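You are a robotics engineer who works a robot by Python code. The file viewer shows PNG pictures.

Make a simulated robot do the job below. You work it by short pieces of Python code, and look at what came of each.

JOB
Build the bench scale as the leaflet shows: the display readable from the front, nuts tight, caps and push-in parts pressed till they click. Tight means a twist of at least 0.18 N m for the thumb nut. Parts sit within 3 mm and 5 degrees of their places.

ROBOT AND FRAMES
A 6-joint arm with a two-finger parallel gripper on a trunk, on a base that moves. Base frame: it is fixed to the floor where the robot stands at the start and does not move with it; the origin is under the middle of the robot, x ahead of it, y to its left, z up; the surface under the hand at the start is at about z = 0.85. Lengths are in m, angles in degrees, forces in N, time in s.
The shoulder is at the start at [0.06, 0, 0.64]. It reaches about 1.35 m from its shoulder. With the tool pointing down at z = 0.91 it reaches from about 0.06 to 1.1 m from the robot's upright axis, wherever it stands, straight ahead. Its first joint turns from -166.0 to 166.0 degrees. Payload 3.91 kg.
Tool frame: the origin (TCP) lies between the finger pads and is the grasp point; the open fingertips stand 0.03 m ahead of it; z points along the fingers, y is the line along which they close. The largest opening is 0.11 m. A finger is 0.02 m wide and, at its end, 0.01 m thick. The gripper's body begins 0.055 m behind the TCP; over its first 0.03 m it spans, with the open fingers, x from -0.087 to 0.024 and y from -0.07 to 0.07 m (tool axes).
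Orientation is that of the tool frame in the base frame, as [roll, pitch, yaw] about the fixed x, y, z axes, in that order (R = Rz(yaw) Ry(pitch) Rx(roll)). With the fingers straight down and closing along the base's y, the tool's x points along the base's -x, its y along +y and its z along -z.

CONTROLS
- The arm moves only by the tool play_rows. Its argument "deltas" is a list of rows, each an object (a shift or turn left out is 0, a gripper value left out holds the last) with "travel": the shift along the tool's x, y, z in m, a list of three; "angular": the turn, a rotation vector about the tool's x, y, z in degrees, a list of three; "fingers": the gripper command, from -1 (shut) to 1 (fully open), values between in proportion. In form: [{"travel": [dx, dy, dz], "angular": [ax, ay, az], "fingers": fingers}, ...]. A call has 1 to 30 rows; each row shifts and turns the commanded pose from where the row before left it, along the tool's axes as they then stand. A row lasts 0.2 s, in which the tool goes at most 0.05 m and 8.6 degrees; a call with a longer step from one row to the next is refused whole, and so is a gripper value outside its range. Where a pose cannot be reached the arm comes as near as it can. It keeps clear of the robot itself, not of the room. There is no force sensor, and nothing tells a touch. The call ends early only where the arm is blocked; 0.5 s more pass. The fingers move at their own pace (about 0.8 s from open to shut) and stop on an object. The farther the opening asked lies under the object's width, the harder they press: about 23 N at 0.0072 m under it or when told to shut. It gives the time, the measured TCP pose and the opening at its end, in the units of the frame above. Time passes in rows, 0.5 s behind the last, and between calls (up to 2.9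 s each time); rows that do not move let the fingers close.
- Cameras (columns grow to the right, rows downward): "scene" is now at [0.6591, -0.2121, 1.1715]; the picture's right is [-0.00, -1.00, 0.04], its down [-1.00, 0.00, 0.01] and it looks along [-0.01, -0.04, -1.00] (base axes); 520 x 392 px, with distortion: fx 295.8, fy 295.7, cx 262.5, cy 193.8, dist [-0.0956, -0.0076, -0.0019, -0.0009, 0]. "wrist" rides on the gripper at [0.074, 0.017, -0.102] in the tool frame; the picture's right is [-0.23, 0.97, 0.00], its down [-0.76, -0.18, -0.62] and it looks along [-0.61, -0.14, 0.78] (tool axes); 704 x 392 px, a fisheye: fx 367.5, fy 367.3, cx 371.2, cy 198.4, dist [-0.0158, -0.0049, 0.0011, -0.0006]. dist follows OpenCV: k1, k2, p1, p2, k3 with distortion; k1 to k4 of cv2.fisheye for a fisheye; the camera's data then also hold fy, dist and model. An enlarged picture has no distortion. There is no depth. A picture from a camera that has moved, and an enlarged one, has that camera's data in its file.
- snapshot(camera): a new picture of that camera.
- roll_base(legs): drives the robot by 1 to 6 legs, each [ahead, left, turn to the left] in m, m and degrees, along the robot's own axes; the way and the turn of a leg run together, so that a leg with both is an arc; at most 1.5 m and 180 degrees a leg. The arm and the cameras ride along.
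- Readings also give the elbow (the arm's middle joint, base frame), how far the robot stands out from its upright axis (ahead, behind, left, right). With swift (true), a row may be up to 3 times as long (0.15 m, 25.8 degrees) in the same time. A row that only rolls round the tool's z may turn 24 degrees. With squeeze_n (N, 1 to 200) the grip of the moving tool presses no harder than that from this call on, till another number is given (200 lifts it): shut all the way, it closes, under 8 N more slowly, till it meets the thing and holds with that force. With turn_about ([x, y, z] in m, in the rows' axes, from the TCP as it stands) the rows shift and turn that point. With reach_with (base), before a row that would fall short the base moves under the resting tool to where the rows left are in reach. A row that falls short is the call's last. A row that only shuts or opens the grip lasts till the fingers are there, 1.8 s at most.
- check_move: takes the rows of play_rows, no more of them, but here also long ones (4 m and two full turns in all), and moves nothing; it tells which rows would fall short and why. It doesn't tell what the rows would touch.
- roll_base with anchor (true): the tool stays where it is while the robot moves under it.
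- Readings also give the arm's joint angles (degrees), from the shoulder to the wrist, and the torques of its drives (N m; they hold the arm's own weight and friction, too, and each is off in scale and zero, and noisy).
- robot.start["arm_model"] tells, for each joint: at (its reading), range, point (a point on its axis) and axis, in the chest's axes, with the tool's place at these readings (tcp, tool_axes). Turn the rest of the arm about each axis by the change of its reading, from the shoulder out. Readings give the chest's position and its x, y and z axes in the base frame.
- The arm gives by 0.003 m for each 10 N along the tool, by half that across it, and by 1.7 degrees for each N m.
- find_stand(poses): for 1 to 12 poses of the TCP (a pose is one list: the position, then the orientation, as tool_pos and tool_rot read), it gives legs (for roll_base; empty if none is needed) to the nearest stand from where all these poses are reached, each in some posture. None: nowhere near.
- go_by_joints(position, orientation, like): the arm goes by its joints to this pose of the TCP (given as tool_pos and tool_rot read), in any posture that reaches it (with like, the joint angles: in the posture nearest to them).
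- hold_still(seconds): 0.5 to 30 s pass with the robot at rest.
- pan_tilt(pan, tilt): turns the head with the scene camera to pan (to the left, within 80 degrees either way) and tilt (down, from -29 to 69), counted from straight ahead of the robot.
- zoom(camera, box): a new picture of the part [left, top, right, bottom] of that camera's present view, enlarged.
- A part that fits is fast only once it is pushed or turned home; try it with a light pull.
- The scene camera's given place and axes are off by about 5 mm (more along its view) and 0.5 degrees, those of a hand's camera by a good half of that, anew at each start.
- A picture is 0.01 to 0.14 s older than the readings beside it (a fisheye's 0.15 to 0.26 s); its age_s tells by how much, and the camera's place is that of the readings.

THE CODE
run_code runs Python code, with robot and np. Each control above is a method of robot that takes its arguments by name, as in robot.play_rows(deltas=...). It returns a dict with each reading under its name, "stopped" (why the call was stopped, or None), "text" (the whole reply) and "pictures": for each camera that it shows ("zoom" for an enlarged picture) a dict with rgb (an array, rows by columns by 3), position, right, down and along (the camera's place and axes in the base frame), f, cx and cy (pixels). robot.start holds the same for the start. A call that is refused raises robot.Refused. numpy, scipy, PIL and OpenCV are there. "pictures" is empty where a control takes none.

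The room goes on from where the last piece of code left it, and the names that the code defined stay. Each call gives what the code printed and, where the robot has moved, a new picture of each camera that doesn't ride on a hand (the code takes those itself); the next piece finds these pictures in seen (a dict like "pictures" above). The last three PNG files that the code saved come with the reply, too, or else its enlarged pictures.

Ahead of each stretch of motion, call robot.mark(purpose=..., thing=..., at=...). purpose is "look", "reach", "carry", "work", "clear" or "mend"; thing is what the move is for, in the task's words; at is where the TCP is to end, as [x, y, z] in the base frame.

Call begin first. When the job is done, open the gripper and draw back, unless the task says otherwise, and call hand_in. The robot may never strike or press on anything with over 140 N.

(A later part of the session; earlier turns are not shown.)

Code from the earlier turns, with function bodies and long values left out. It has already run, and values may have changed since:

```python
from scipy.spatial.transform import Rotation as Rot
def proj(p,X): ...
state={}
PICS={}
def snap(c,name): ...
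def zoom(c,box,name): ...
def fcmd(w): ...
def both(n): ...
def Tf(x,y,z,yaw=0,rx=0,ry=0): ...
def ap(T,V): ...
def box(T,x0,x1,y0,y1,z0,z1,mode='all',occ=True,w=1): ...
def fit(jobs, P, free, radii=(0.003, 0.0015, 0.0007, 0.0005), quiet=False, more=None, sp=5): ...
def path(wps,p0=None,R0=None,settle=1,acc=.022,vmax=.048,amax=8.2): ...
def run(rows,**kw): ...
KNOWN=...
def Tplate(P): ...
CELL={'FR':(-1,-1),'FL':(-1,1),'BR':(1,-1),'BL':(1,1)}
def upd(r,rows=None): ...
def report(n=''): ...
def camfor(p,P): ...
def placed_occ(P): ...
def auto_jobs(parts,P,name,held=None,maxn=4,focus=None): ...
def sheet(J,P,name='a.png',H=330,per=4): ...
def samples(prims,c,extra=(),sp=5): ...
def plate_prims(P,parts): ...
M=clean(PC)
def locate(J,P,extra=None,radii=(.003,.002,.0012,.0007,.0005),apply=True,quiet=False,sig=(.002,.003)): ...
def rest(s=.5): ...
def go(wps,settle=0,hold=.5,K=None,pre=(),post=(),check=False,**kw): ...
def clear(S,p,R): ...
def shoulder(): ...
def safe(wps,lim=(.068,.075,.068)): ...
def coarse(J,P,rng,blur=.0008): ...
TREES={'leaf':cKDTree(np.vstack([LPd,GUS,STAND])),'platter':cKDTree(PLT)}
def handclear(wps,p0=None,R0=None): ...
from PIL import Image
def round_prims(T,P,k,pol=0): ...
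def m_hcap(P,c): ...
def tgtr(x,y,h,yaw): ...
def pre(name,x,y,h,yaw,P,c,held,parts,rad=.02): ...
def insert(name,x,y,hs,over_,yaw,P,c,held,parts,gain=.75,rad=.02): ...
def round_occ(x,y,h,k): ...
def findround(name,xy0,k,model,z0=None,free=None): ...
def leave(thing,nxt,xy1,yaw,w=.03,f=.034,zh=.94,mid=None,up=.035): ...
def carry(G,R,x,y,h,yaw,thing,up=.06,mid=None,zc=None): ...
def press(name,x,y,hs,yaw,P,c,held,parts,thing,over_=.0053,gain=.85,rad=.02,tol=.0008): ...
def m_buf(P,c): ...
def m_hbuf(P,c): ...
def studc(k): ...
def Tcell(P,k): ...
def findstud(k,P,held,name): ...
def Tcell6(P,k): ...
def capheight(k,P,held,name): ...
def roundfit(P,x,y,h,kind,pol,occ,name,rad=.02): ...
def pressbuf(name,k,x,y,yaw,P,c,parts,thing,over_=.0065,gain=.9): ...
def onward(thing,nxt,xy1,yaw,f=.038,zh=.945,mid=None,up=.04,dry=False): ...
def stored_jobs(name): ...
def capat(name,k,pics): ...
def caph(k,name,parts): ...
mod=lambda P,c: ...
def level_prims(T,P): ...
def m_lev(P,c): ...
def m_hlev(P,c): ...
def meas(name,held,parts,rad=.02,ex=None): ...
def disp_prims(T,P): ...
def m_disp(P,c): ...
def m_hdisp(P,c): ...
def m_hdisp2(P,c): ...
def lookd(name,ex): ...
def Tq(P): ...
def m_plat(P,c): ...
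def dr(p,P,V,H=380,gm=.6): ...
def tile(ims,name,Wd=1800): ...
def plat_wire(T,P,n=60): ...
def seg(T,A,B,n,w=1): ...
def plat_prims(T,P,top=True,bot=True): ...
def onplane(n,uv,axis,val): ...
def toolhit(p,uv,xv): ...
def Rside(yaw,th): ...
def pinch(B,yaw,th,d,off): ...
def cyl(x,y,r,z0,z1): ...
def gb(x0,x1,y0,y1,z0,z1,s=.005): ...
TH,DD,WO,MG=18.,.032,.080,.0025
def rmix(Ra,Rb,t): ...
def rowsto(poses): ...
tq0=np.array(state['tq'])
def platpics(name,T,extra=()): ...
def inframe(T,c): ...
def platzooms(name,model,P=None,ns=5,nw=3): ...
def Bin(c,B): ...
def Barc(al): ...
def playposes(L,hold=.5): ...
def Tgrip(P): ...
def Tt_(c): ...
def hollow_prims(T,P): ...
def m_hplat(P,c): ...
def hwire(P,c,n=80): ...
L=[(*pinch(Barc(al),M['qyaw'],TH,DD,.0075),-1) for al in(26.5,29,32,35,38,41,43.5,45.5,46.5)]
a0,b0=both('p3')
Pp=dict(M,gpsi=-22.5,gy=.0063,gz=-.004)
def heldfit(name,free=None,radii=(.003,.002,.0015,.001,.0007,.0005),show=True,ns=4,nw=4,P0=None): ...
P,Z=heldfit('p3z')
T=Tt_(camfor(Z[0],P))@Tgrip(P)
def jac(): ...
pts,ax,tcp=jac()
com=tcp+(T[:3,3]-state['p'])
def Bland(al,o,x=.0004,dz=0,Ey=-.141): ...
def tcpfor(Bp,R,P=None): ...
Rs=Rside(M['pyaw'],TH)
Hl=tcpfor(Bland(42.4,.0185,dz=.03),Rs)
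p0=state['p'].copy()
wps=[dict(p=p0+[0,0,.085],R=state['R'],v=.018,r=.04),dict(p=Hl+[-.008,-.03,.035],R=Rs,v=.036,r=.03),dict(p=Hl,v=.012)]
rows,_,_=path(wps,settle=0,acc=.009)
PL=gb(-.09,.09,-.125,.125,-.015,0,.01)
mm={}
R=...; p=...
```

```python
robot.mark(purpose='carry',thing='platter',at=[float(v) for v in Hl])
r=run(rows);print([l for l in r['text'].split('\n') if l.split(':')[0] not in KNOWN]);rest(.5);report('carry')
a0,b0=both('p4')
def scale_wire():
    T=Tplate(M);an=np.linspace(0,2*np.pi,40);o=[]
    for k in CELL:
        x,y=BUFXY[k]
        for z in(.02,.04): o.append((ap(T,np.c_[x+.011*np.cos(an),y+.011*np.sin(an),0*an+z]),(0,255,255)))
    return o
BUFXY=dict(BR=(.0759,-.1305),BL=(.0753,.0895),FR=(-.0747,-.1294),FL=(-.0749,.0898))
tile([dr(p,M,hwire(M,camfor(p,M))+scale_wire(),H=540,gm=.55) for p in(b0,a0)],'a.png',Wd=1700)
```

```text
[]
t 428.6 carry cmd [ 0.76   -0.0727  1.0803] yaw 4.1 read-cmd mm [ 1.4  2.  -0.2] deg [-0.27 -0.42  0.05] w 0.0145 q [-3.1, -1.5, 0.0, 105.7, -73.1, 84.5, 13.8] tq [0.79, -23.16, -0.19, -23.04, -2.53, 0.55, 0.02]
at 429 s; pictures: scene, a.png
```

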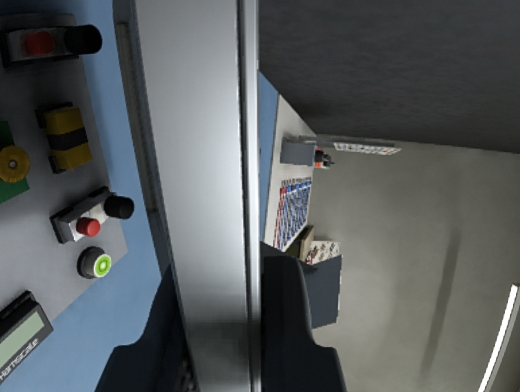

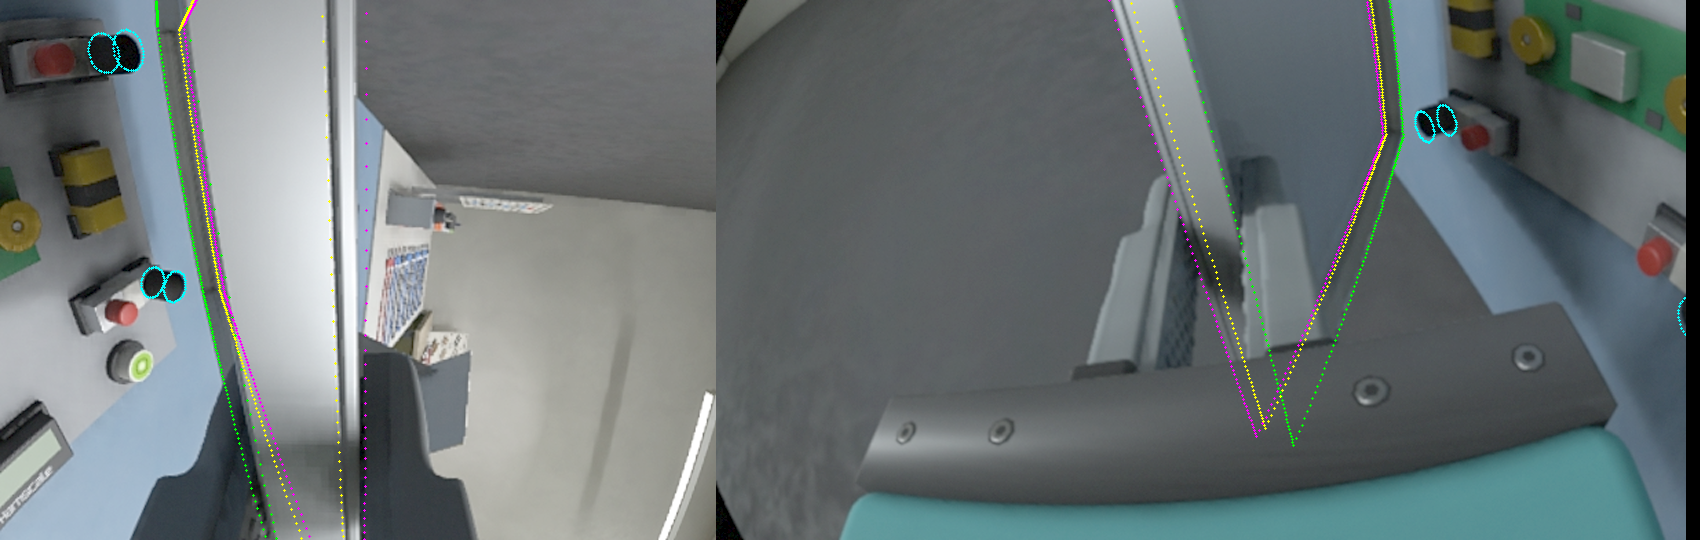

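```python
def hollow_prims(T,P):
    a_,b_,h,t=P['Px'],P['Py'],P['Ph'],.003;o=[];v=.00025
    for (aa,bb,z,w) in((a_-v,b_-v,-v,.6),(a_-v,b_-v,-h+v,1)):
        C=[(aa,bb),(aa,-bb),(-aa,-bb),(-aa,bb)]
        for i in range(4): o+=seg(T,[*C[i],z],[*C[(i+1)%4],z],8 if i%2==0 else 6,w*(.5 if i==3 else 1))
    e=.0005
    o.append(box(T,-a_+e,a_-e,-b_+e,b_-e,-t,-e,'none'))
    for s in(-1,1):
        o.append(box(T,*sorted([s*(a_-e),s*(a_-t+e)]),-b_+e,b_-e,-h+e,-e,'none'));o.append(box(T,-a_+e,a_-e,*sorted([s*(b_-e),s*(b_-t+e)]),-h+e,-e,'none'))
    return o
def bufmodel(k): return lambda P,c:round_prims(Tplate(P)@Tf(BUFXY[k][0]+P.get('b%sx'%k,0),BUFXY[k][1]+P.get('b%sy'%k,0),.0399,0),P,'k_',1)
def rjobs(name,ks,rad=.022):
    J=[]
    for k in ks:
        for cname in('scene','wrist'):
            p=PICS[name+cname[0]];cm=camfor(p,M);s=samples(bufmodel(k)(M,cm),cm,m_hplat(M,cm),2)
            if s is None or len(s['U'])<10: continue
            lo,hi=s['U'].min(0),s['U'].max(0);u=(lo+hi)/2;Hd,Wd=p['rgb'].shape[:2];bw=max(87 if cname=='scene' else 70,(hi-lo).max()*1.5);bh=bw*.75 if cname=='scene' else bw
            x0=np.clip(u[0]-bw/2,0,Wd-bw);y0=np.clip(u[1]-bh/2,0,Hd-bh)
            J.append((zoom(cname,[x0,y0,x0+bw,y0+bh],name+k+cname[0]),bufmodel(k),m_hplat))
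    return J
def report_plat(P,c):
    T=np.linalg.inv(Tplate(P))@Tt_(c)@Tgrip(P)
    e=Rot.from_matrix(T[:3,:3]).as_euler('xyz',degrees=True)
    Bp=ap(T,np.array([[0,.125,-.015]]))[0];F=ap(T,np.array([[0,-.122,-.015],[0,-.122,-.003],[0,-.11,-.003]]))
    print('alpha,roll,yaw',e.round(2),'B',Bp.round(4),'far skirt inner bottom',F[0].round(4),'top',F[1].round(4))
    Ti=np.linalg.inv(T)
    for k in CELL:
        x,y=BUFXY[k][0]+P.get('b%sx'%k,0),BUFXY[k][1]+P.get('b%sy'%k,0);sx,sy=np.sign(x),CELL[k][1]
        q=ap(Ti,np.array([[x+sx*.011,y,.0399],[x,y+sy*.011,.0399]]))
        print(k,'side gap %.1f'%((.087-abs(q[0,0]))*1e3),'end gap %.1f'%((.122-abs(q[1,1]))*1e3),'under %.1f'%((-.003-q[1,2])*1e3))
    return T
def platlook(name,parts,ks,free=None,radii=(.004,.003,.003,.002,.0015,.001,.0007,.0005),sig=(.002,.004),ns=4,nw=4,bfree=()):
    Z=platzooms(name,m_hplat,M,ns,nw);Jh=[(p,m_hplat,lambda P,c:placed_occ(P)) for p in Z]
    Jp=auto_jobs(parts,M,name,m_hplat,maxn=4)+rjobs(name,ks)
    fr=dict(free or dict(gx=.001,gy=.001,gz=.002,gpsi=1,groll=.5,gyaw=.5));M0=dict(M)
    for k in bfree: fr['b%sx'%k]=fr['b%sy'%k]=.0004;M0['b%sx'%k]=M0['b%sy'%k]=0.
    P,c=locate(Jp+Jh,M0,fr,apply=False,radii=radii,sig=sig)
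    report_plat(P,c);sheet(Jp+Jh,P,'a.png',H=260,per=6);globals()['LASTJ']=(Jp,Jh);return P,c
M['gy']=.0066
P,c=platlook('p4z',['BR+pinBR','FR+pinFR','bat','ring','disp','BL+pinBL'],['BR','FR'])
```

```text
ht=-0.0383(0.0221) hp=0.2354(0.0120) gx=0.0005(0.0006) gy=0.0065(0.0001) gz=-0.0023(0.0003) gpsi=-24.5328(0.0273) groll=0.0927(0.0667) gyaw=-0.3794(0.1376)
p4zs_BR+pinBR n=168 med=0.07mm  p4zs_disp n=85 med=0.25mm  p4zs_bat n=89 med=0.12mm  p4zs_FR+pinFR n=102 med=0.22mm  p4zw_BR+pinBR n=117 med=0.30mm  p4zBRs n=83 med=0.22mm  p4zBRw n=102 med=0.04mm  p4zFRs n=85 med=0.07mm  p4zs0 n=109 med=0.18mm  p4zs1 n=84 med=0.01mm  p4zs2 n=61 med=0.01mm  p4zs3 n=44 med=0.29mm  p4zw0 n=172 med=0.03mm  p4zw1 n=84 med=0.02mm  p4zw2 n=113 med=0.03mm  p4zw3 n=87 med=0.04mm
hand correction mm [ 1.16 -0.03  0.46] deg [ 0.17 -0.33 -0.21] head -0.04 0.24
alpha,roll,yaw [42.68 -0.14 -0.54] B [0.0016 0.0361 0.2154] far skirt inner bottom [ 0.0003 -0.1455  0.048 ] top [ 0.0002 -0.1536  0.0568]
FR side gap 0.9 end gap -2.2 under 20.8
FL side gap -1.4 end gap 68.8 under 184.3
BR side gap 0.5 end gap -2.2 under 21.2
BL side gap 3.2 end gap 68.3 under 185.3
at 429 s; pictures: a.png
```

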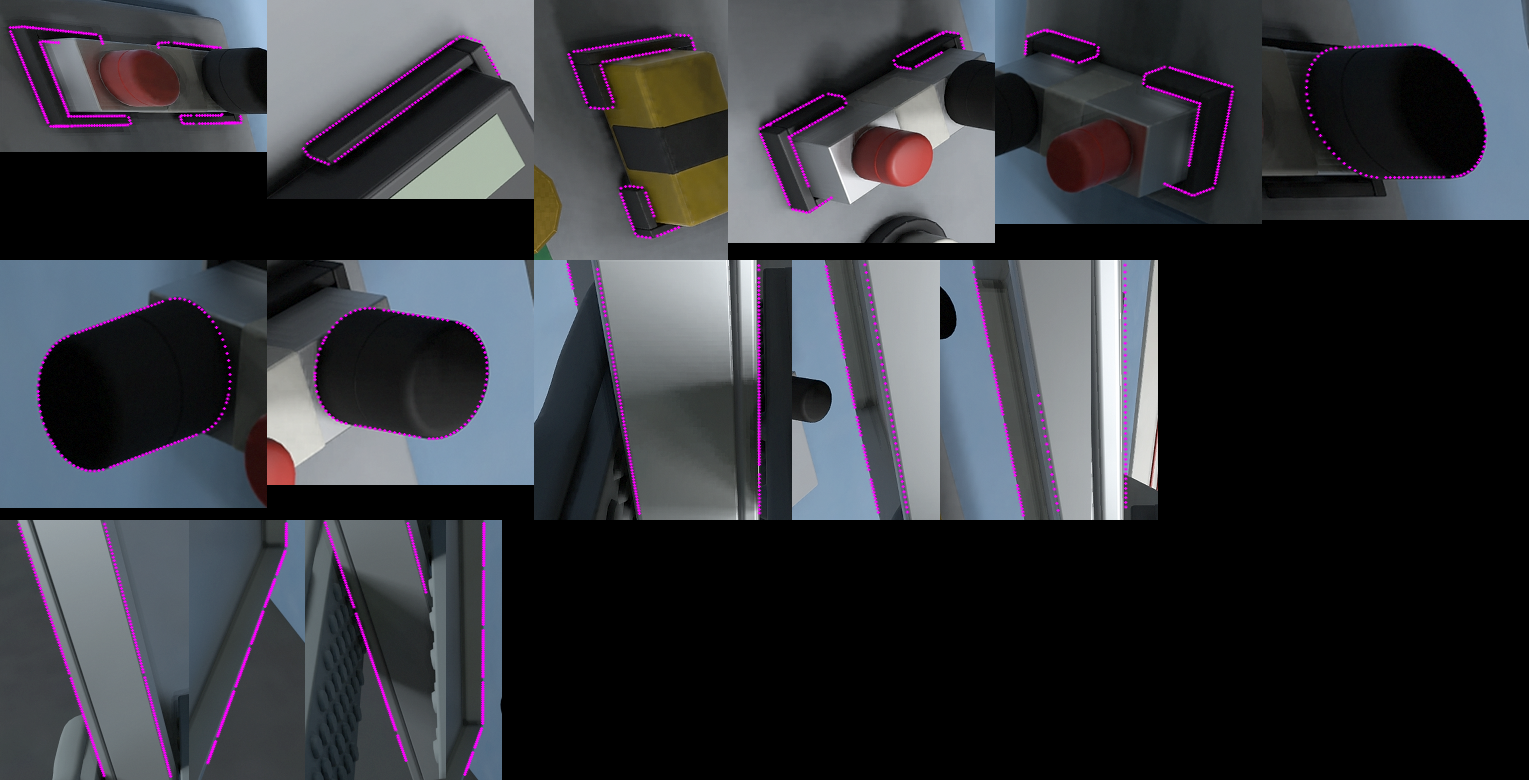

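```python
def zat_(cname,X,name,P,bw=None):
    p=PICS['p4z'+cname[0]] if False else snap(cname,name+'n');cm=camfor(p,P);u=proj(cm,X);Hd,Wd=p['rgb'].shape[:2];bw=bw or (87 if cname=='scene' else 70);bh=bw*.75 if cname=='scene' else bw
    x0=np.clip(u[0]-bw/2,0,Wd-bw);y0=np.clip(u[1]-bh/2,0,Hd-bh);return zoom(cname,[x0,y0,x0+bw,y0+bh],name)
def cornercheck(P,c,name,out='b.png'):
    T=Tt_(c)@Tgrip(P);ims=[]
    for cname,sx in(('scene',1),('scene',-1),('wrist',1)):
        p=zat_(cname,ap(T,np.array([[sx*.085,-.118,-.015]]))[0],name+cname[0]+str(sx),P)
        W_=[(ap(T,np.linspace([sx*.087,-.122,-.003],[sx*.087,-.122,-.015],7)),(255,0,0))]+[(ap(T,np.linspace([sx*.087,-.122,z],[sx*.05,-.122,z],14)),(255,255,0)) for z in(-.003,-.015)]+[(ap(T,np.linspace([sx*.087,-.122,z],[sx*.087,-.07,z],14)),(255,255,0)) for z in(-.003,-.015)]
        ims.append(dr(p,P,W_+scale_wire(),H=450,gm=.5))
    tile(ims,out,Wd=1700)
cornercheck(P,c,'p4c')
```

```text
at 429 s; pictures: b.png
```

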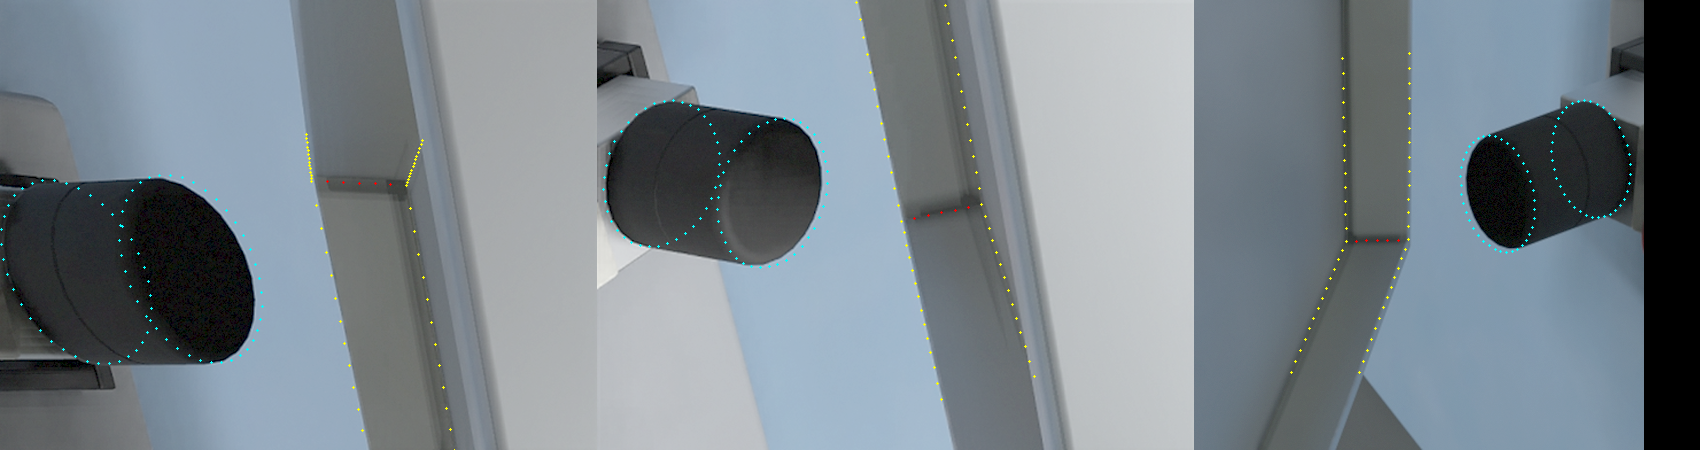

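```python
GK=('gx','gy','gz','gpsi','groll','gyaw')
def adoptp(P,c):
    state['p'],state['R']=c['tp'].copy(),c['tR'].copy()
    for k in GK+('ht','hp'): M[k]=float(P[k])
adoptp(P,c)
def Rfor(al,yaw=0): return Tplate(M)[:3,:3]@Rot.from_euler('xyz',[al,0,yaw],degrees=True).as_matrix()@Tgrip(M)[:3,:3].T
al0=TH-M['gpsi'];Rs=Rfor(al0,-.1)
G1=tcpfor(Bland(al0,.0185,x=.0007,dz=.022),Rs);G2=tcpfor(Bland(al0,.0185,x=.0007,dz=-.002),Rs)
tqa=np.array(state['tq'])
robot.mark(purpose='carry',thing='platter',at=[float(v) for v in G2])
go([dict(p=G1,R=Rs,v=.004,r=.002),dict(p=G2,v=.005)],K=0)
P,c=platlook('p5z',['BR+pinBR','FR+pinFR','bat','ring','disp','BL+pinBL'],['BR','FR']);cornercheck(P,c,'p5c')
```

```text
t 431.0 rows 7 cmd [ 0.7604 -0.0734  1.0489] yaw 3.7 read-cmd mm [-1.7  2.2 -0.8] deg [-0.49 -0.13  0.22] w 0.0145 q [-3.1, -1.2, 0.0, 108.8, -73.8, 83.1, 16.9] tq [1.24, -22.8, -0.58, -22.11, -2.34, 0.65, -0.02]
ht=-0.0540(0.0237) hp=0.2516(0.0165) gx=0.0010(0.0006) gy=0.0063(0.0001) gz=-0.0035(0.0003) gpsi=-24.4379(0.0296) groll=0.1765(0.0922) gyaw=-0.4178(0.1877)
p5zs_BR+pinBR n=161 med=0.13mm  p5zs_disp n=82 med=0.56mm  p5zs_bat n=86 med=0.10mm  p5zs_FR+pinFR n=100 med=0.10mm  p5zw_BL+pinBL n=76 med=0.03mm  p5zw_BR+pinBR n=119 med=0.14mm  p5zBRs n=75 med=0.30mm  p5zBRw n=94 med=0.09mm  p5zFRs n=88 med=0.08mm  p5zs0 n=107 med=0.09mm  p5zs1 n=75 med=0.03mm  p5zs2 n=49 med=0.02mm  p5zs3 n=44 med=0.27mm  p5zw0 n=178 med=0.07mm  p5zw1 n=74 med=0.08mm  p5zw2 n=163 med=0.04mm  p5zw3 n=106 med=0.44mm
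hand correction mm [-2.    0.86 -0.82] deg [-0.43 -0.19  0.16] head -0.05 0.25
alpha,roll,yaw [41.99 -0.07  0.05] B [-0.0017  0.0375  0.1832] far skirt inner bottom [-0.0013 -0.1461  0.0179] top [-0.0013 -0.1541  0.0269]
FR side gap 2.7 end gap 19.0 under -0.6
FL side gap 2.6 end gap 45.7 under 160.8
BR side gap -1.3 end gap 18.0 under -1.2
BL side gap -0.8 end gap 46.2 under 160.7
at 431 s; pictures: scene, a.png, b.png
```

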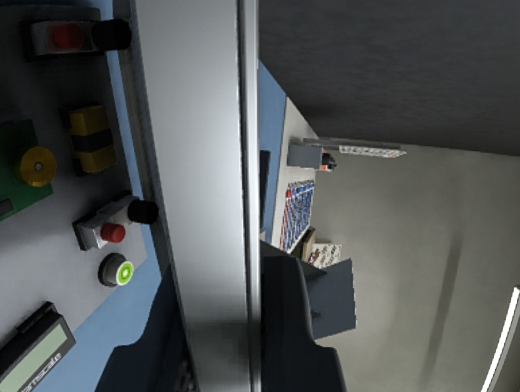

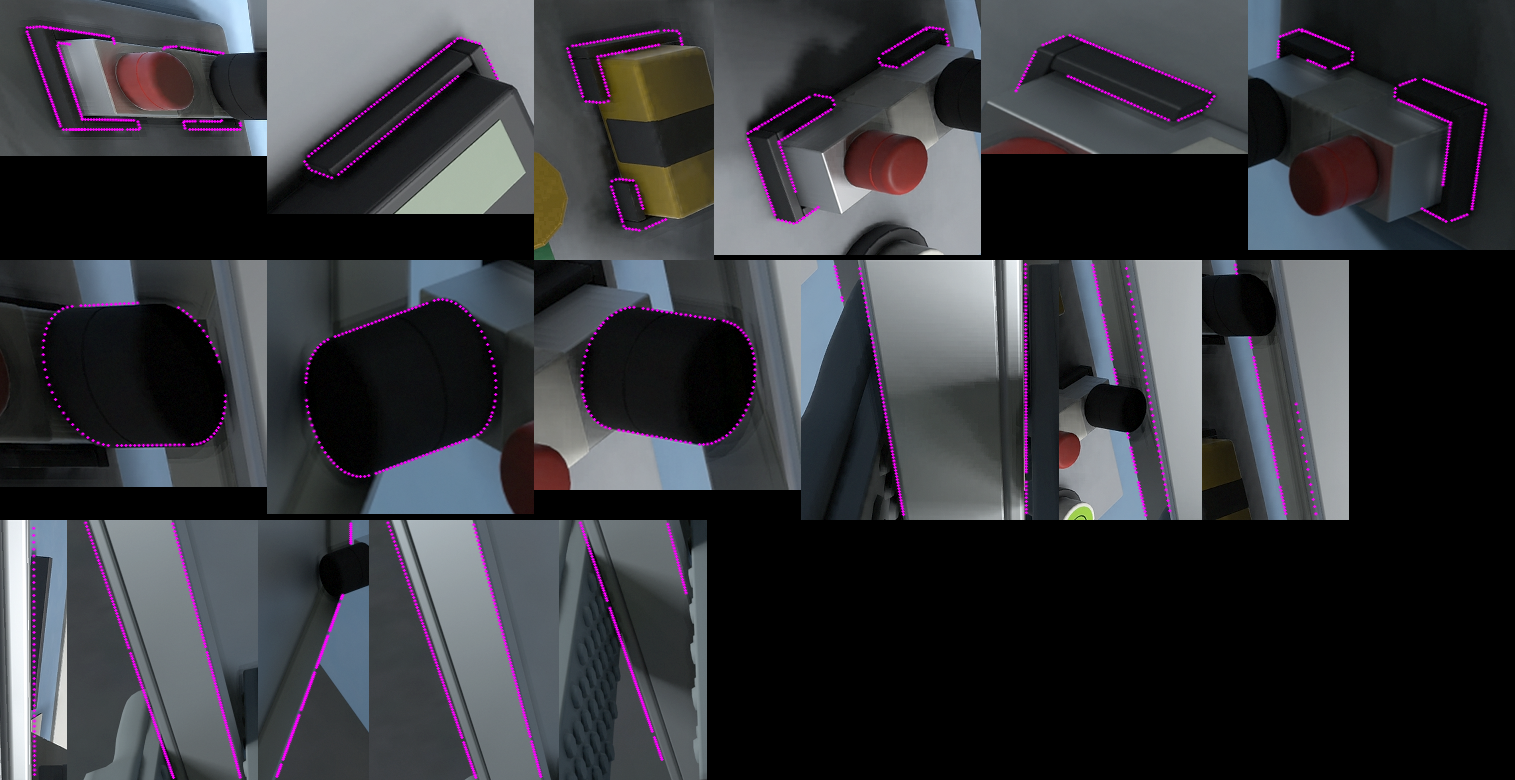

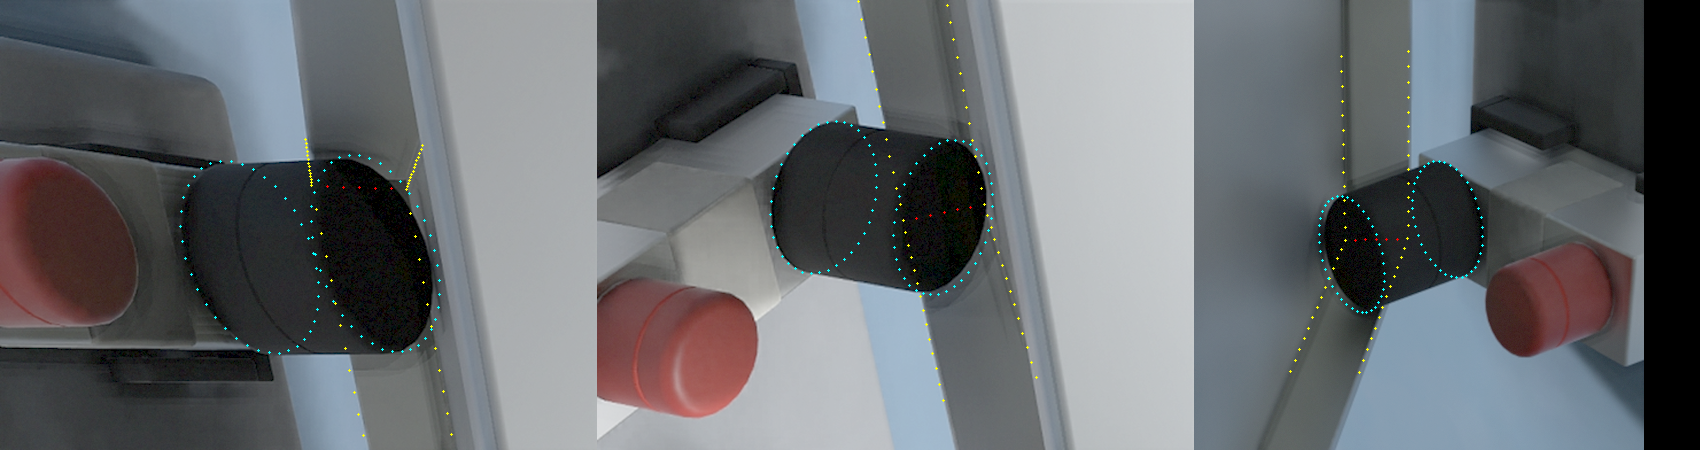

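```python
P['gx']=.0006;P['gz']=-.003;adoptp(P,c)
def playposes(L,hold=.5,**kw):
    rows=rowsto([(p,R) for p,R,_ in L])
    for r_,(_,_,w) in zip(rows,L):
        if w is not None: r_['fingers']=-1. if w<0 else float(fcmd(w))
    print('steps mm',[float(round(np.linalg.norm(r_['travel'])*1e3,1)) for r_ in rows])
    r=run(rows,**kw)
    ex=[l for l in r['text'].split('\n') if l.split(':')[0] not in KNOWN]
    if ex: print(ex)
    if hold: rest(hold)
    report('poses');return r
Rs=Rside(M['pyaw']+.3,TH)
def osched(al): return (.012*np.sin(np.radians(al))+np.interp(al,[0,10,20,42],[.0005,.002,.0035,.0055]))/np.cos(np.radians(al))
def gy_of(al):
    ps=np.radians(TH-al)
    return .0066+(.0075-.0066)*np.clip(1+ps/np.radians(24),0,1) if ps<0 else (.015+.03*np.sin(ps))/np.cos(ps)/2
L=[]
for al,x in[(41.3,-.0008),(39.5,0),(37,.0004),(34,.0004),(31,.0004),(28,.0004),(25,.0004),(22,.0004),(19.2,.0004),(16.8,.0004),(15,.0004),(14,.0004)]:
    L.append((tcpfor(Bland(al,osched(al),x=x,dz=-.0006),Rs,dict(M,gy=gy_of(al))),Rs,None))
handclear([dict(p=L[-1][0],R=Rs)])
robot.mark(purpose='carry',thing='platter',at=[float(v) for v in L[-1][0]])
playposes(L,squeeze_n=14)
M.update(gpsi=4.,gy=gy_of(14),gz=-.001)
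a0,b0=both('p6')
tile([dr(p,M,hwire(M,camfor(p,M))+scale_wire(),H=540,gm=.55) for p in(b0,a0)],'a.png',Wd=1700)
```

```text
4 {'body/table': 53, 'body/scale': 65, 'head/scale': 35, 'fing/table': 63, 'fing/scale': 30}
steps mm [2.3, 7.2, 10.0, 12.1, 12.2, 12.2, 12.3, 12.3, 11.6, 9.7, 7.1, 3.9]
t 434.5 poses cmd [ 0.7559 -0.0143  0.9531] yaw 4.4 read-cmd mm [ 0.5 -0.7 -0.1] deg [-1.    0.02  0.26] w 0.0163 q [-8.9, 2.0, 0.0, 115.8, -73.0, 85.6, 27.8] tq [-1.56, -23.24, -0.76, -18.76, -0.53, 0.42, -0.11]
at 435 s; pictures: scene, a.png
```

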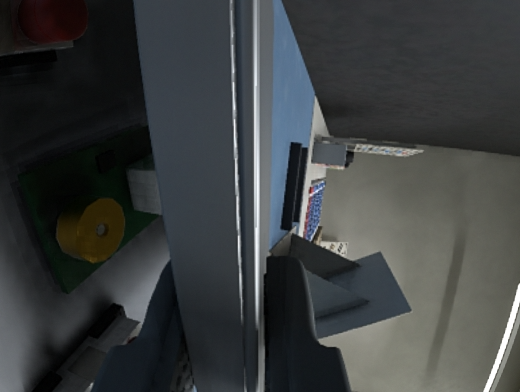

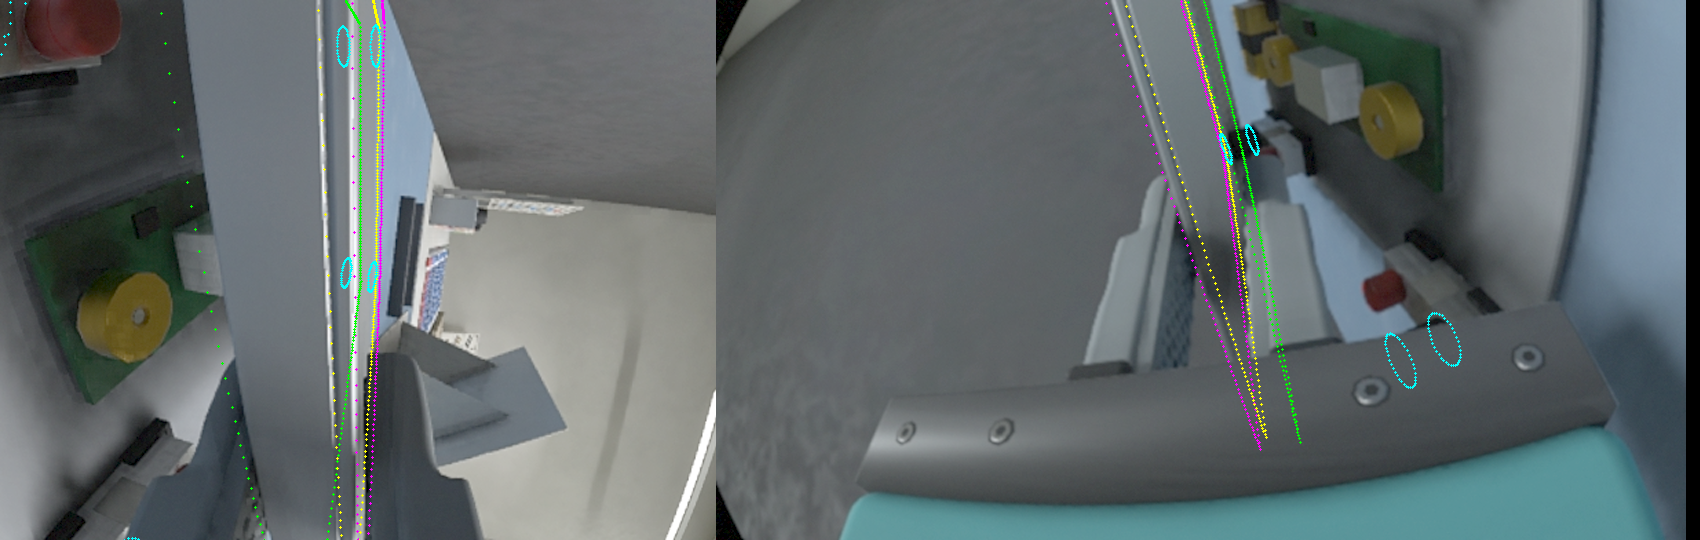

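```python
M.update(gz=.004,gy=.008,gpsi=3.3)
Z=platzooms('p6y',m_hplat,M,4,3);J=[(p,m_hplat,lambda P,c:placed_occ(P)) for p in Z]
P0=coarse(J,dict(M),dict(gz=(.005,.001),gy=(.001,.0005)));print(P0['gz'],P0['gy'])
M.update(gz=float(P0['gz']),gy=float(P0['gy']))
P,c=platlook('p6z',['BR+pinBR','BL+pinBL','FL+pinFL','bat'],['BR'],free=dict(gx=.0003,gy=.001,gz=.002,gpsi=1,groll=.5,gyaw=.3),sig=(.002,.01),radii=(.003,.003,.002,.002,.0015,.001,.0007,.0005))
```

```text
0.004 0.009000000000000001
ht=-0.0177(0.0859) hp=0.1736(0.0166) gx=0.0006(0.0003) gy=0.0087(0.0001) gz=0.0015(0.0004) gpsi=2.9720(0.0215) groll=-0.2807(0.0642) gyaw=-0.4319(0.2845)
p6zs_BL+pinBL n=104 med=0.08mm  p6zs_FL+pinFL n=66 med=0.03mm  p6zw_BL+pinBL n=91 med=0.14mm  p6zw_BR+pinBR n=106 med=0.36mm  p6zBRw n=74 med=0.08mm  p6zs0 n=82 med=0.08mm  p6zs1 n=73 med=0.03mm  p6zs2 n=105 med=0.12mm  p6zs3 n=44 med=0.02mm  p6zw0 n=229 med=0.04mm  p6zw1 n=131 med=0.34mm  p6zw2 n=170 med=0.27mm
hand correction mm [-0.17 -1.38  0.66] deg [-0.92  0.19  0.09] head -0.02 0.17
alpha,roll,yaw [14.12  0.12 -0.11] B [0.0001 0.0904 0.0852] far skirt inner bottom [-0.0005 -0.1492  0.0249] top [-0.0004 -0.1521  0.0365]
FR side gap 1.7 end gap 12.0 under -0.3
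FL side gap 1.1 end gap -1.9 under 58.6
BR side gap -0.3 end gap 11.3 under -0.8
BL side gap 0.7 end gap -2.0 under 58.3
at 435 s; pictures: a.png
```

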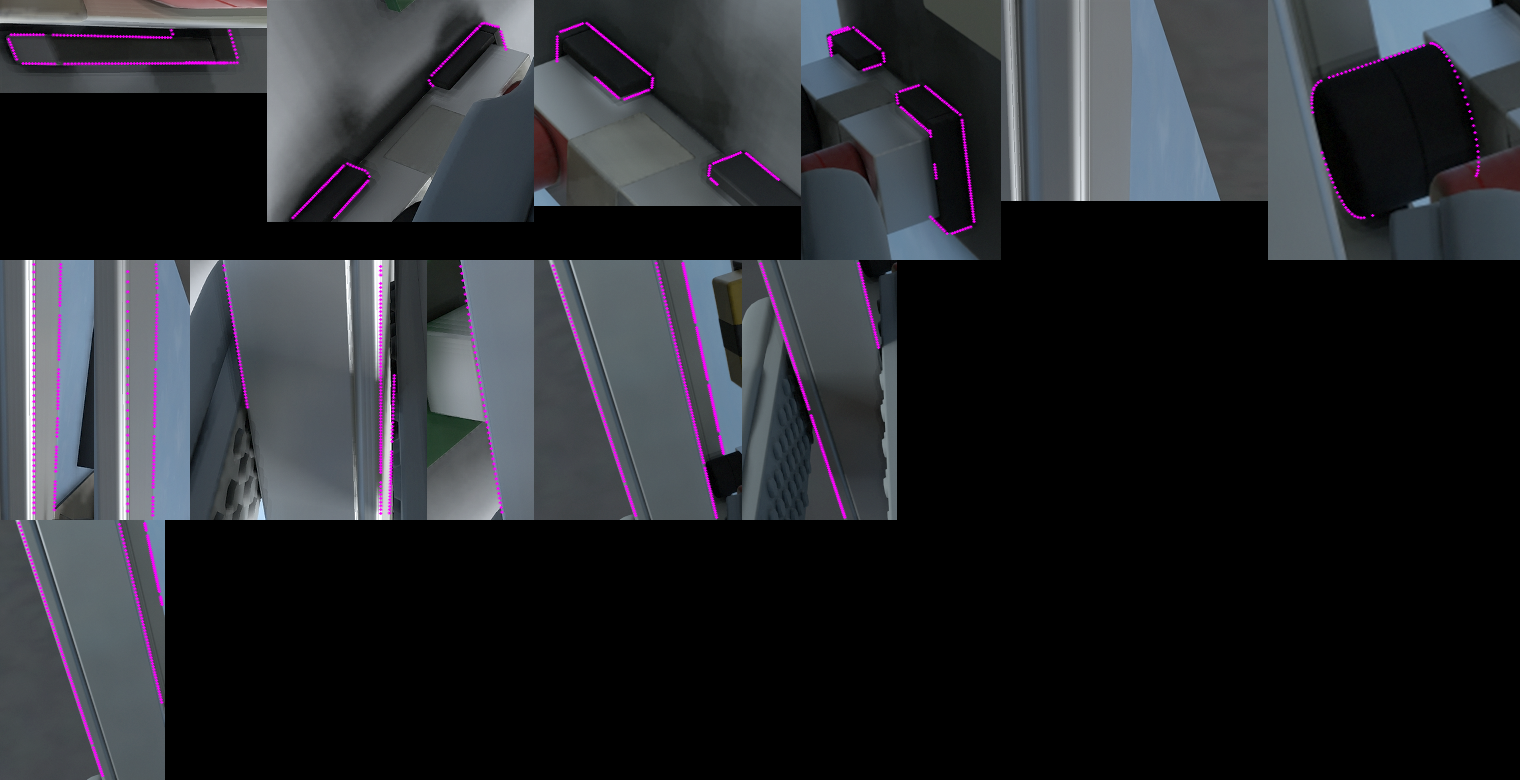

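```python
adoptp(P,c);Rs=state['R'].copy();THE=np.degrees(np.arcsin(-Rs[2,2]));print(THE)
def gy2(al):
    ps=np.radians(THE-al);return (.015+.0275*np.sin(ps))/np.cos(ps)/2+.0004
print(gy2(14.1),M['gy'])
L=[]
for al,o in[(13.2,.0105),(11.5,.009),(9.5,.0075),(7.5,.006),(5.8,.005),(4.8,.0046),(4.5,.0045)]:
    L.append((tcpfor(Bland(al,o,x=.0003,dz=-.0004),Rs,dict(M,gy=gy2(al))),Rs,None))
handclear([dict(p=L[-1][0],R=Rs)])
robot.mark(purpose='carry',thing='platter',at=[float(v) for v in L[-1][0]])
playposes(L)
M.update(gpsi=THE-4.5,gy=gy2(4.5))
a0,b0=both('p7')
tile([dr(p,M,hwire(M,camfor(p,M))+scale_wire(),H=540,gm=.55) for p in(b0,a0)],'a.png',Wd=1700)
```

```text
17.09645403658032
0.008630021910701793 0.008708601471627346
2 {'body/table': 16, 'body/scale': 57, 'head/table': 44, 'head/scale': 24, 'cam/table': 43, 'fing/table': 28, 'fing/scale': 15, 'wrist/table': 51}
steps mm [3.6, 6.7, 7.9, 7.9, 6.7, 4.0, 1.2]
t 436.8 poses cmd [ 0.7552 -0.0051  0.9175] yaw 5.4 read-cmd mm [ 0.   1.3 -0.2] deg [ 0.42 -0.22  0.07] w 0.0209 q [-9.9, 3.6, 0.0, 118.0, -72.6, 85.1, 31.7] tq [0.21, -25.13, 0.05, -19.1, -0.57, 0.41, -0.11]
at 437 s; pictures: scene, a.png
```

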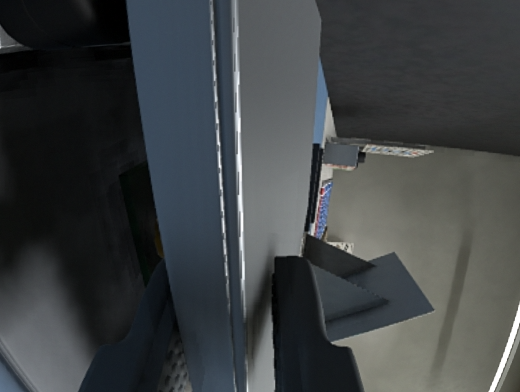

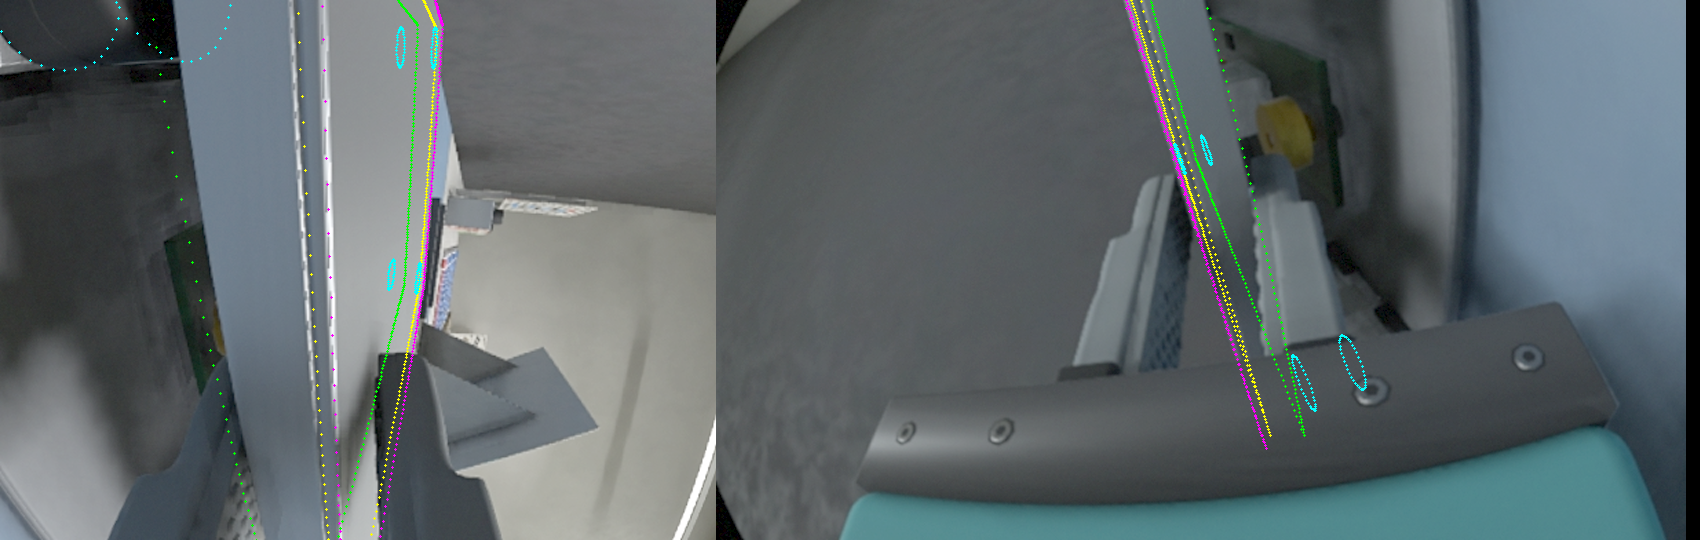

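```python
M.update(gz=.0055)
Z7=platzooms('p7y',m_hplat,M,4,3)
P7=fit([(p,m_hplat,lambda P,c:placed_occ(P)) for p in Z7],dict(M),dict(gx=.0005,gy=.001,gz=.002,gpsi=1,groll=.5,gyaw=.3,ht=.1,hp=.1),radii=(.002,.0015,.001,.0007,.0005))
robot.mark(purpose='look',thing='platter corner over the back left buffer',at=[float(v) for v in state['p']])
r=robot.pan_tilt(pan=0,tilt=-10);upd(r);rest(.5);print(r['text'].split('\n')[-3:],r['stopped'])
for k in GK: M[k]=float(P7[k])
a0,b0=both('p8');print(b0['head'])
Image.fromarray(dr(b0,M,hwire(M,camfor(b0,M),200)+scale_wire(),H=900,gm=.45)).save('a.png')
```

```text
gx=0.0006(0.0005) gy=0.0109(0.0001) gz=0.0046(0.0003) gpsi=12.9800(0.0289) groll=-0.2470(0.0691) gyaw=-0.5858(0.2446) ht=0.0009(0.0954) hp=0.2054(0.0171)
p7ys0 n=131 med=0.08mm  p7ys1 n=132 med=0.19mm  p7ys2 n=99 med=0.05mm  p7ys3 n=45 med=0.06mm  p7yw0 n=257 med=0.04mm  p7yw1 n=190 med=0.28mm  p7yw2 n=301 med=0.04mm
['chest position: [0.1734, 0.0944, 0.6392]', 'chest axes: [[1.0, -0.0031, -0.0032], [0.0031, 1.0, -0.0002], [0.0032, 0.0002, 1.0]]', 'head pan, tilt: [0.0, -10.1]'] None
[0.0, -10.1]
at 439 s; pictures: scene, a.png
```

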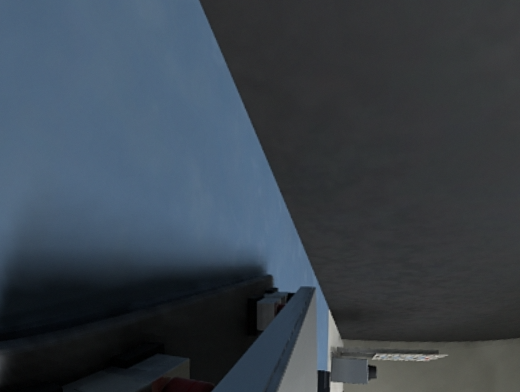

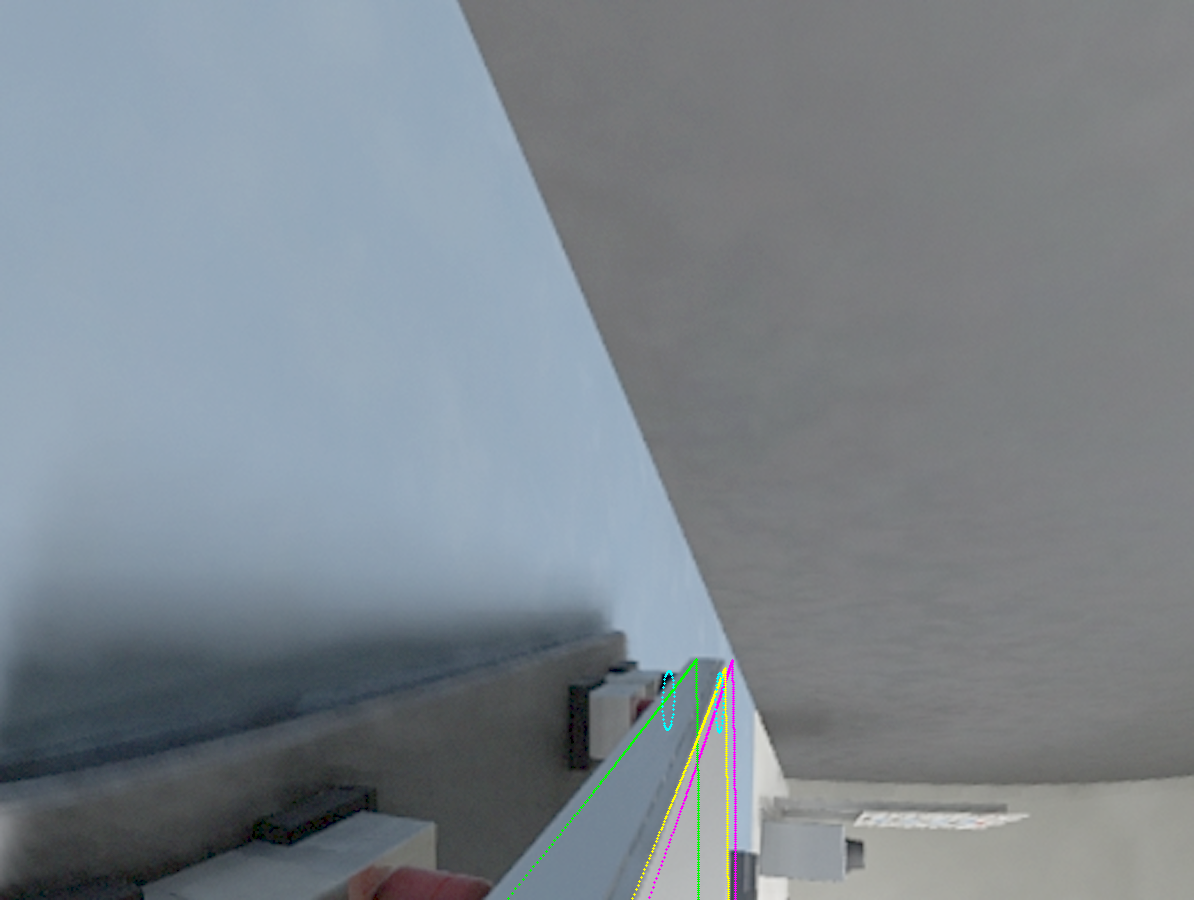

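```python
cm=camfor(b0,M);print((cm['tR'].T@(cm['position']-cm['tp'])).round(4))
Z8=[zoom('scene',[180,262,353,392],'p8a'),zoom('scene',[40,262,213,392],'p8b'),zoom('scene',[240,270,327,335],'p8c')]
r=robot.pan_tilt(pan=0,tilt=5);upd(r);rest(.5);print(r['stopped'])
a0,b0=both('p9');cm=camfor(b0,M);print(b0['head'],(cm['tR'].T@(cm['position']-cm['tp'])).round(4))
Image.fromarray(dr(b0,M,hwire(M,camfor(b0,M),200)+scale_wire(),H=900,gm=.45)).save('a.png')
```

```text
[-0.1252 -0.0069 -0.0429]
None
[0.0, 5.0] [-0.1007 -0.0068 -0.0357]
at 440 s; pictures: scene, a.png
```

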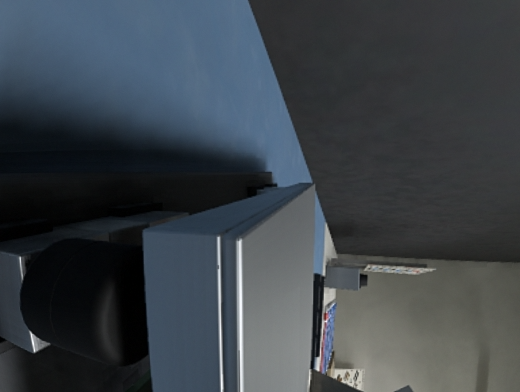

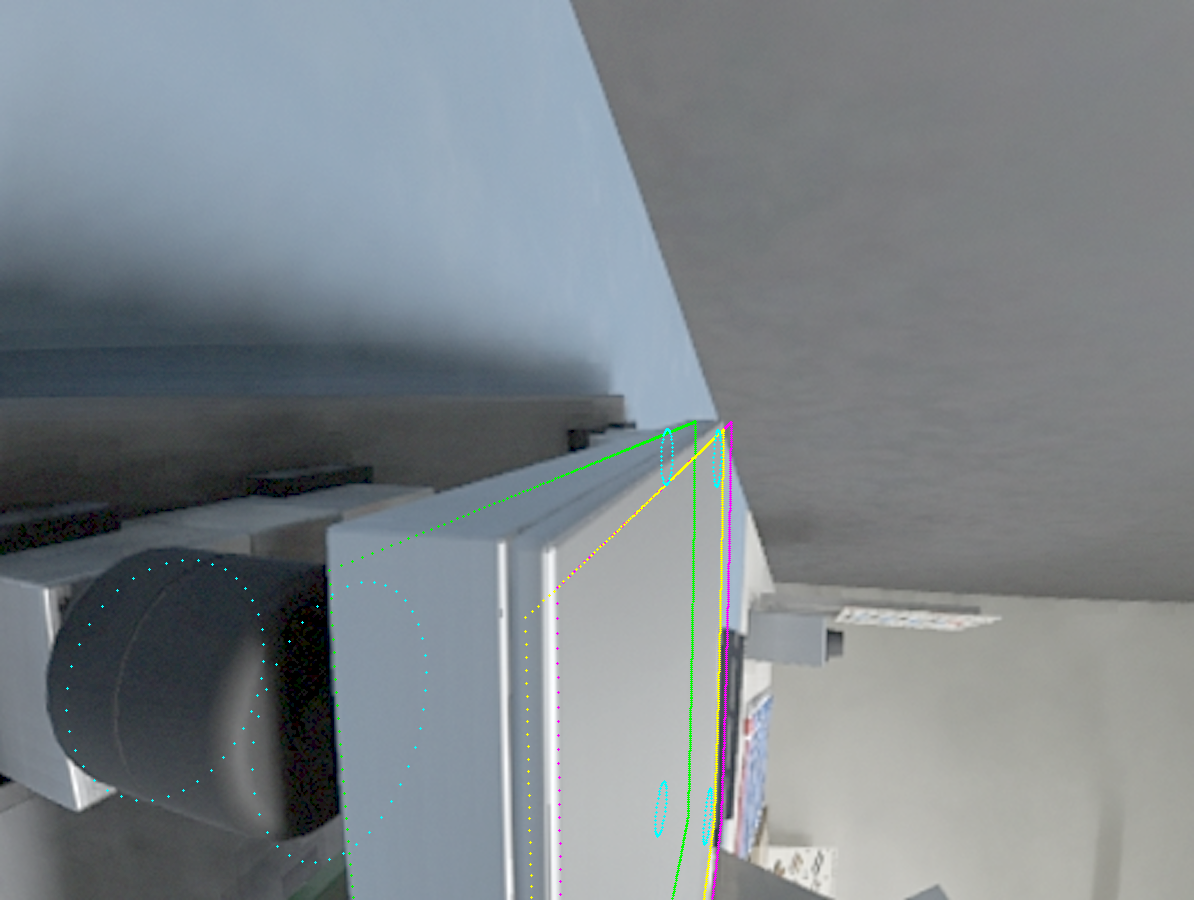

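```python
def m_hplat2(P,c):
    T=Tt_(c)@Tgrip(P);v=.0002
    return hollow_prims(T,P)+[q for sx in(1,-1) for sy in (1,-1) for q in seg(T,[sx*(.09-v),sy*(.125-v),-.0145],[sx*(.09-v),sy*(.125-v),-.0005],1,.4)][:0]
def cellmodel(k):
    def f(P,c):
        x,y=BUFXY[k][0]+P.get('b%sx'%k,0),BUFXY[k][1]+P.get('b%sy'%k,0)
        T=Tplate(P)@Tf(x,y-.02*CELL[k][1],.02,-90*CELL[k][1]);return [box(T,-.03,.03,-.01,.01,-.02,0,'none')]
    return f
def corner_jobs(name):
    zA=zoom('scene',[0,215,173,375],name+'A');zB=zoom('scene',[120,170,293,300],name+'B');zC=zoom('scene',[240,160,327,225],name+'C');zD=zoom('scene',[130,262,303,392],name+'D');zE=zoom('scene',[250,230,423,392],name+'E');zF=zoom('scene',[0,170,173,260],name+'F')
    occ=lambda P,c:placed_occ(P)
    occ2=lambda P,c:placed_occ(P)+m_hplat(P,c)
    Jh=[(z,m_hplat,occ) for z in(zB,zC,zD,zE)]
    Jp=[(zA,bufmodel('BL'),m_hplat),(zF,lambda P,c:plate_prims(P,['BL']),occ2),(zC,lambda P,c:plate_prims(P,['BR']),occ2)]
    return Jp,Jh
Jp,Jh=corner_jobs('p9')
M0=dict(M,gx=-.0005,ht=0.,hp=.2)
t_=Jp[0][0]['t']
for i in range(6): M0['st%s_%d'%(t_,i)]=0.
P0=coarse(Jp[:2],M0,{'st%s_0'%t_:(.003,.0005),'st%s_1'%t_:(.003,.001),'st%s_2'%t_:(.002,.001)},blur=.0004)
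P0=coarse(Jh[:1],P0,dict(gx=(.003,.0003)),blur=.0003)
print({k:round(v,4) for k,v in P0.items() if k.startswith('st') or k=='gx'})
fr=dict(gx=.002,gy=.001,gz=.002,gpsi=1,groll=.5,gyaw=.7)
for i in range(6): fr['st%s_%d'%(t_,i)]=.002 if i<3 else .006
P=fit(Jp+Jh,P0,fr,radii=(.001,.001,.0007,.0005,.0004))
c=camfor(Jp[0][0],P);report_plat(P,c);sheet(Jp+Jh,P,'a.png',H=400,per=4)
```

```text
{'str': 0.002, 'gx': np.float64(-0.0035), 'st440.4_0': np.float64(-0.003), 'st440.4_1': np.float64(-0.003), 'st440.4_2': np.float64(-0.002), 'st440.4_3': 0.0, 'st440.4_4': 0.0, 'st440.4_5': 0.0}
gx=-0.0046(0.0014) gy=0.0107(0.0009) gz=0.0022(0.0014) gpsi=12.5281(0.3308) groll=-0.3643(0.2881) gyaw=-1.0408(0.3117)
p9A n=112 med=0.15mm  p9F n=148 med=0.16mm  p9C n=83 med=0.31mm  p9B n=153 med=0.02mm  p9C n=199 med=0.03mm  p9D n=81 med=0.03mm  p9E n=107 med=0.03mm
alpha,roll,yaw [ 4.63  0.19 -0.83] B [0.0034 0.1003 0.0462] far skirt inner bottom [-0.0002 -0.1459  0.0262] top [-0.0002 -0.1469  0.0382]
FR side gap 1.3 end gap 5.5 under -1.0
FL side gap -2.1 end gap -1.9 under 18.4
BR side gap 0.1 end gap 6.6 under -1.4
BL side gap 3.9 end gap -3.8 under 18.1
at 440 s; pictures: a.png
```

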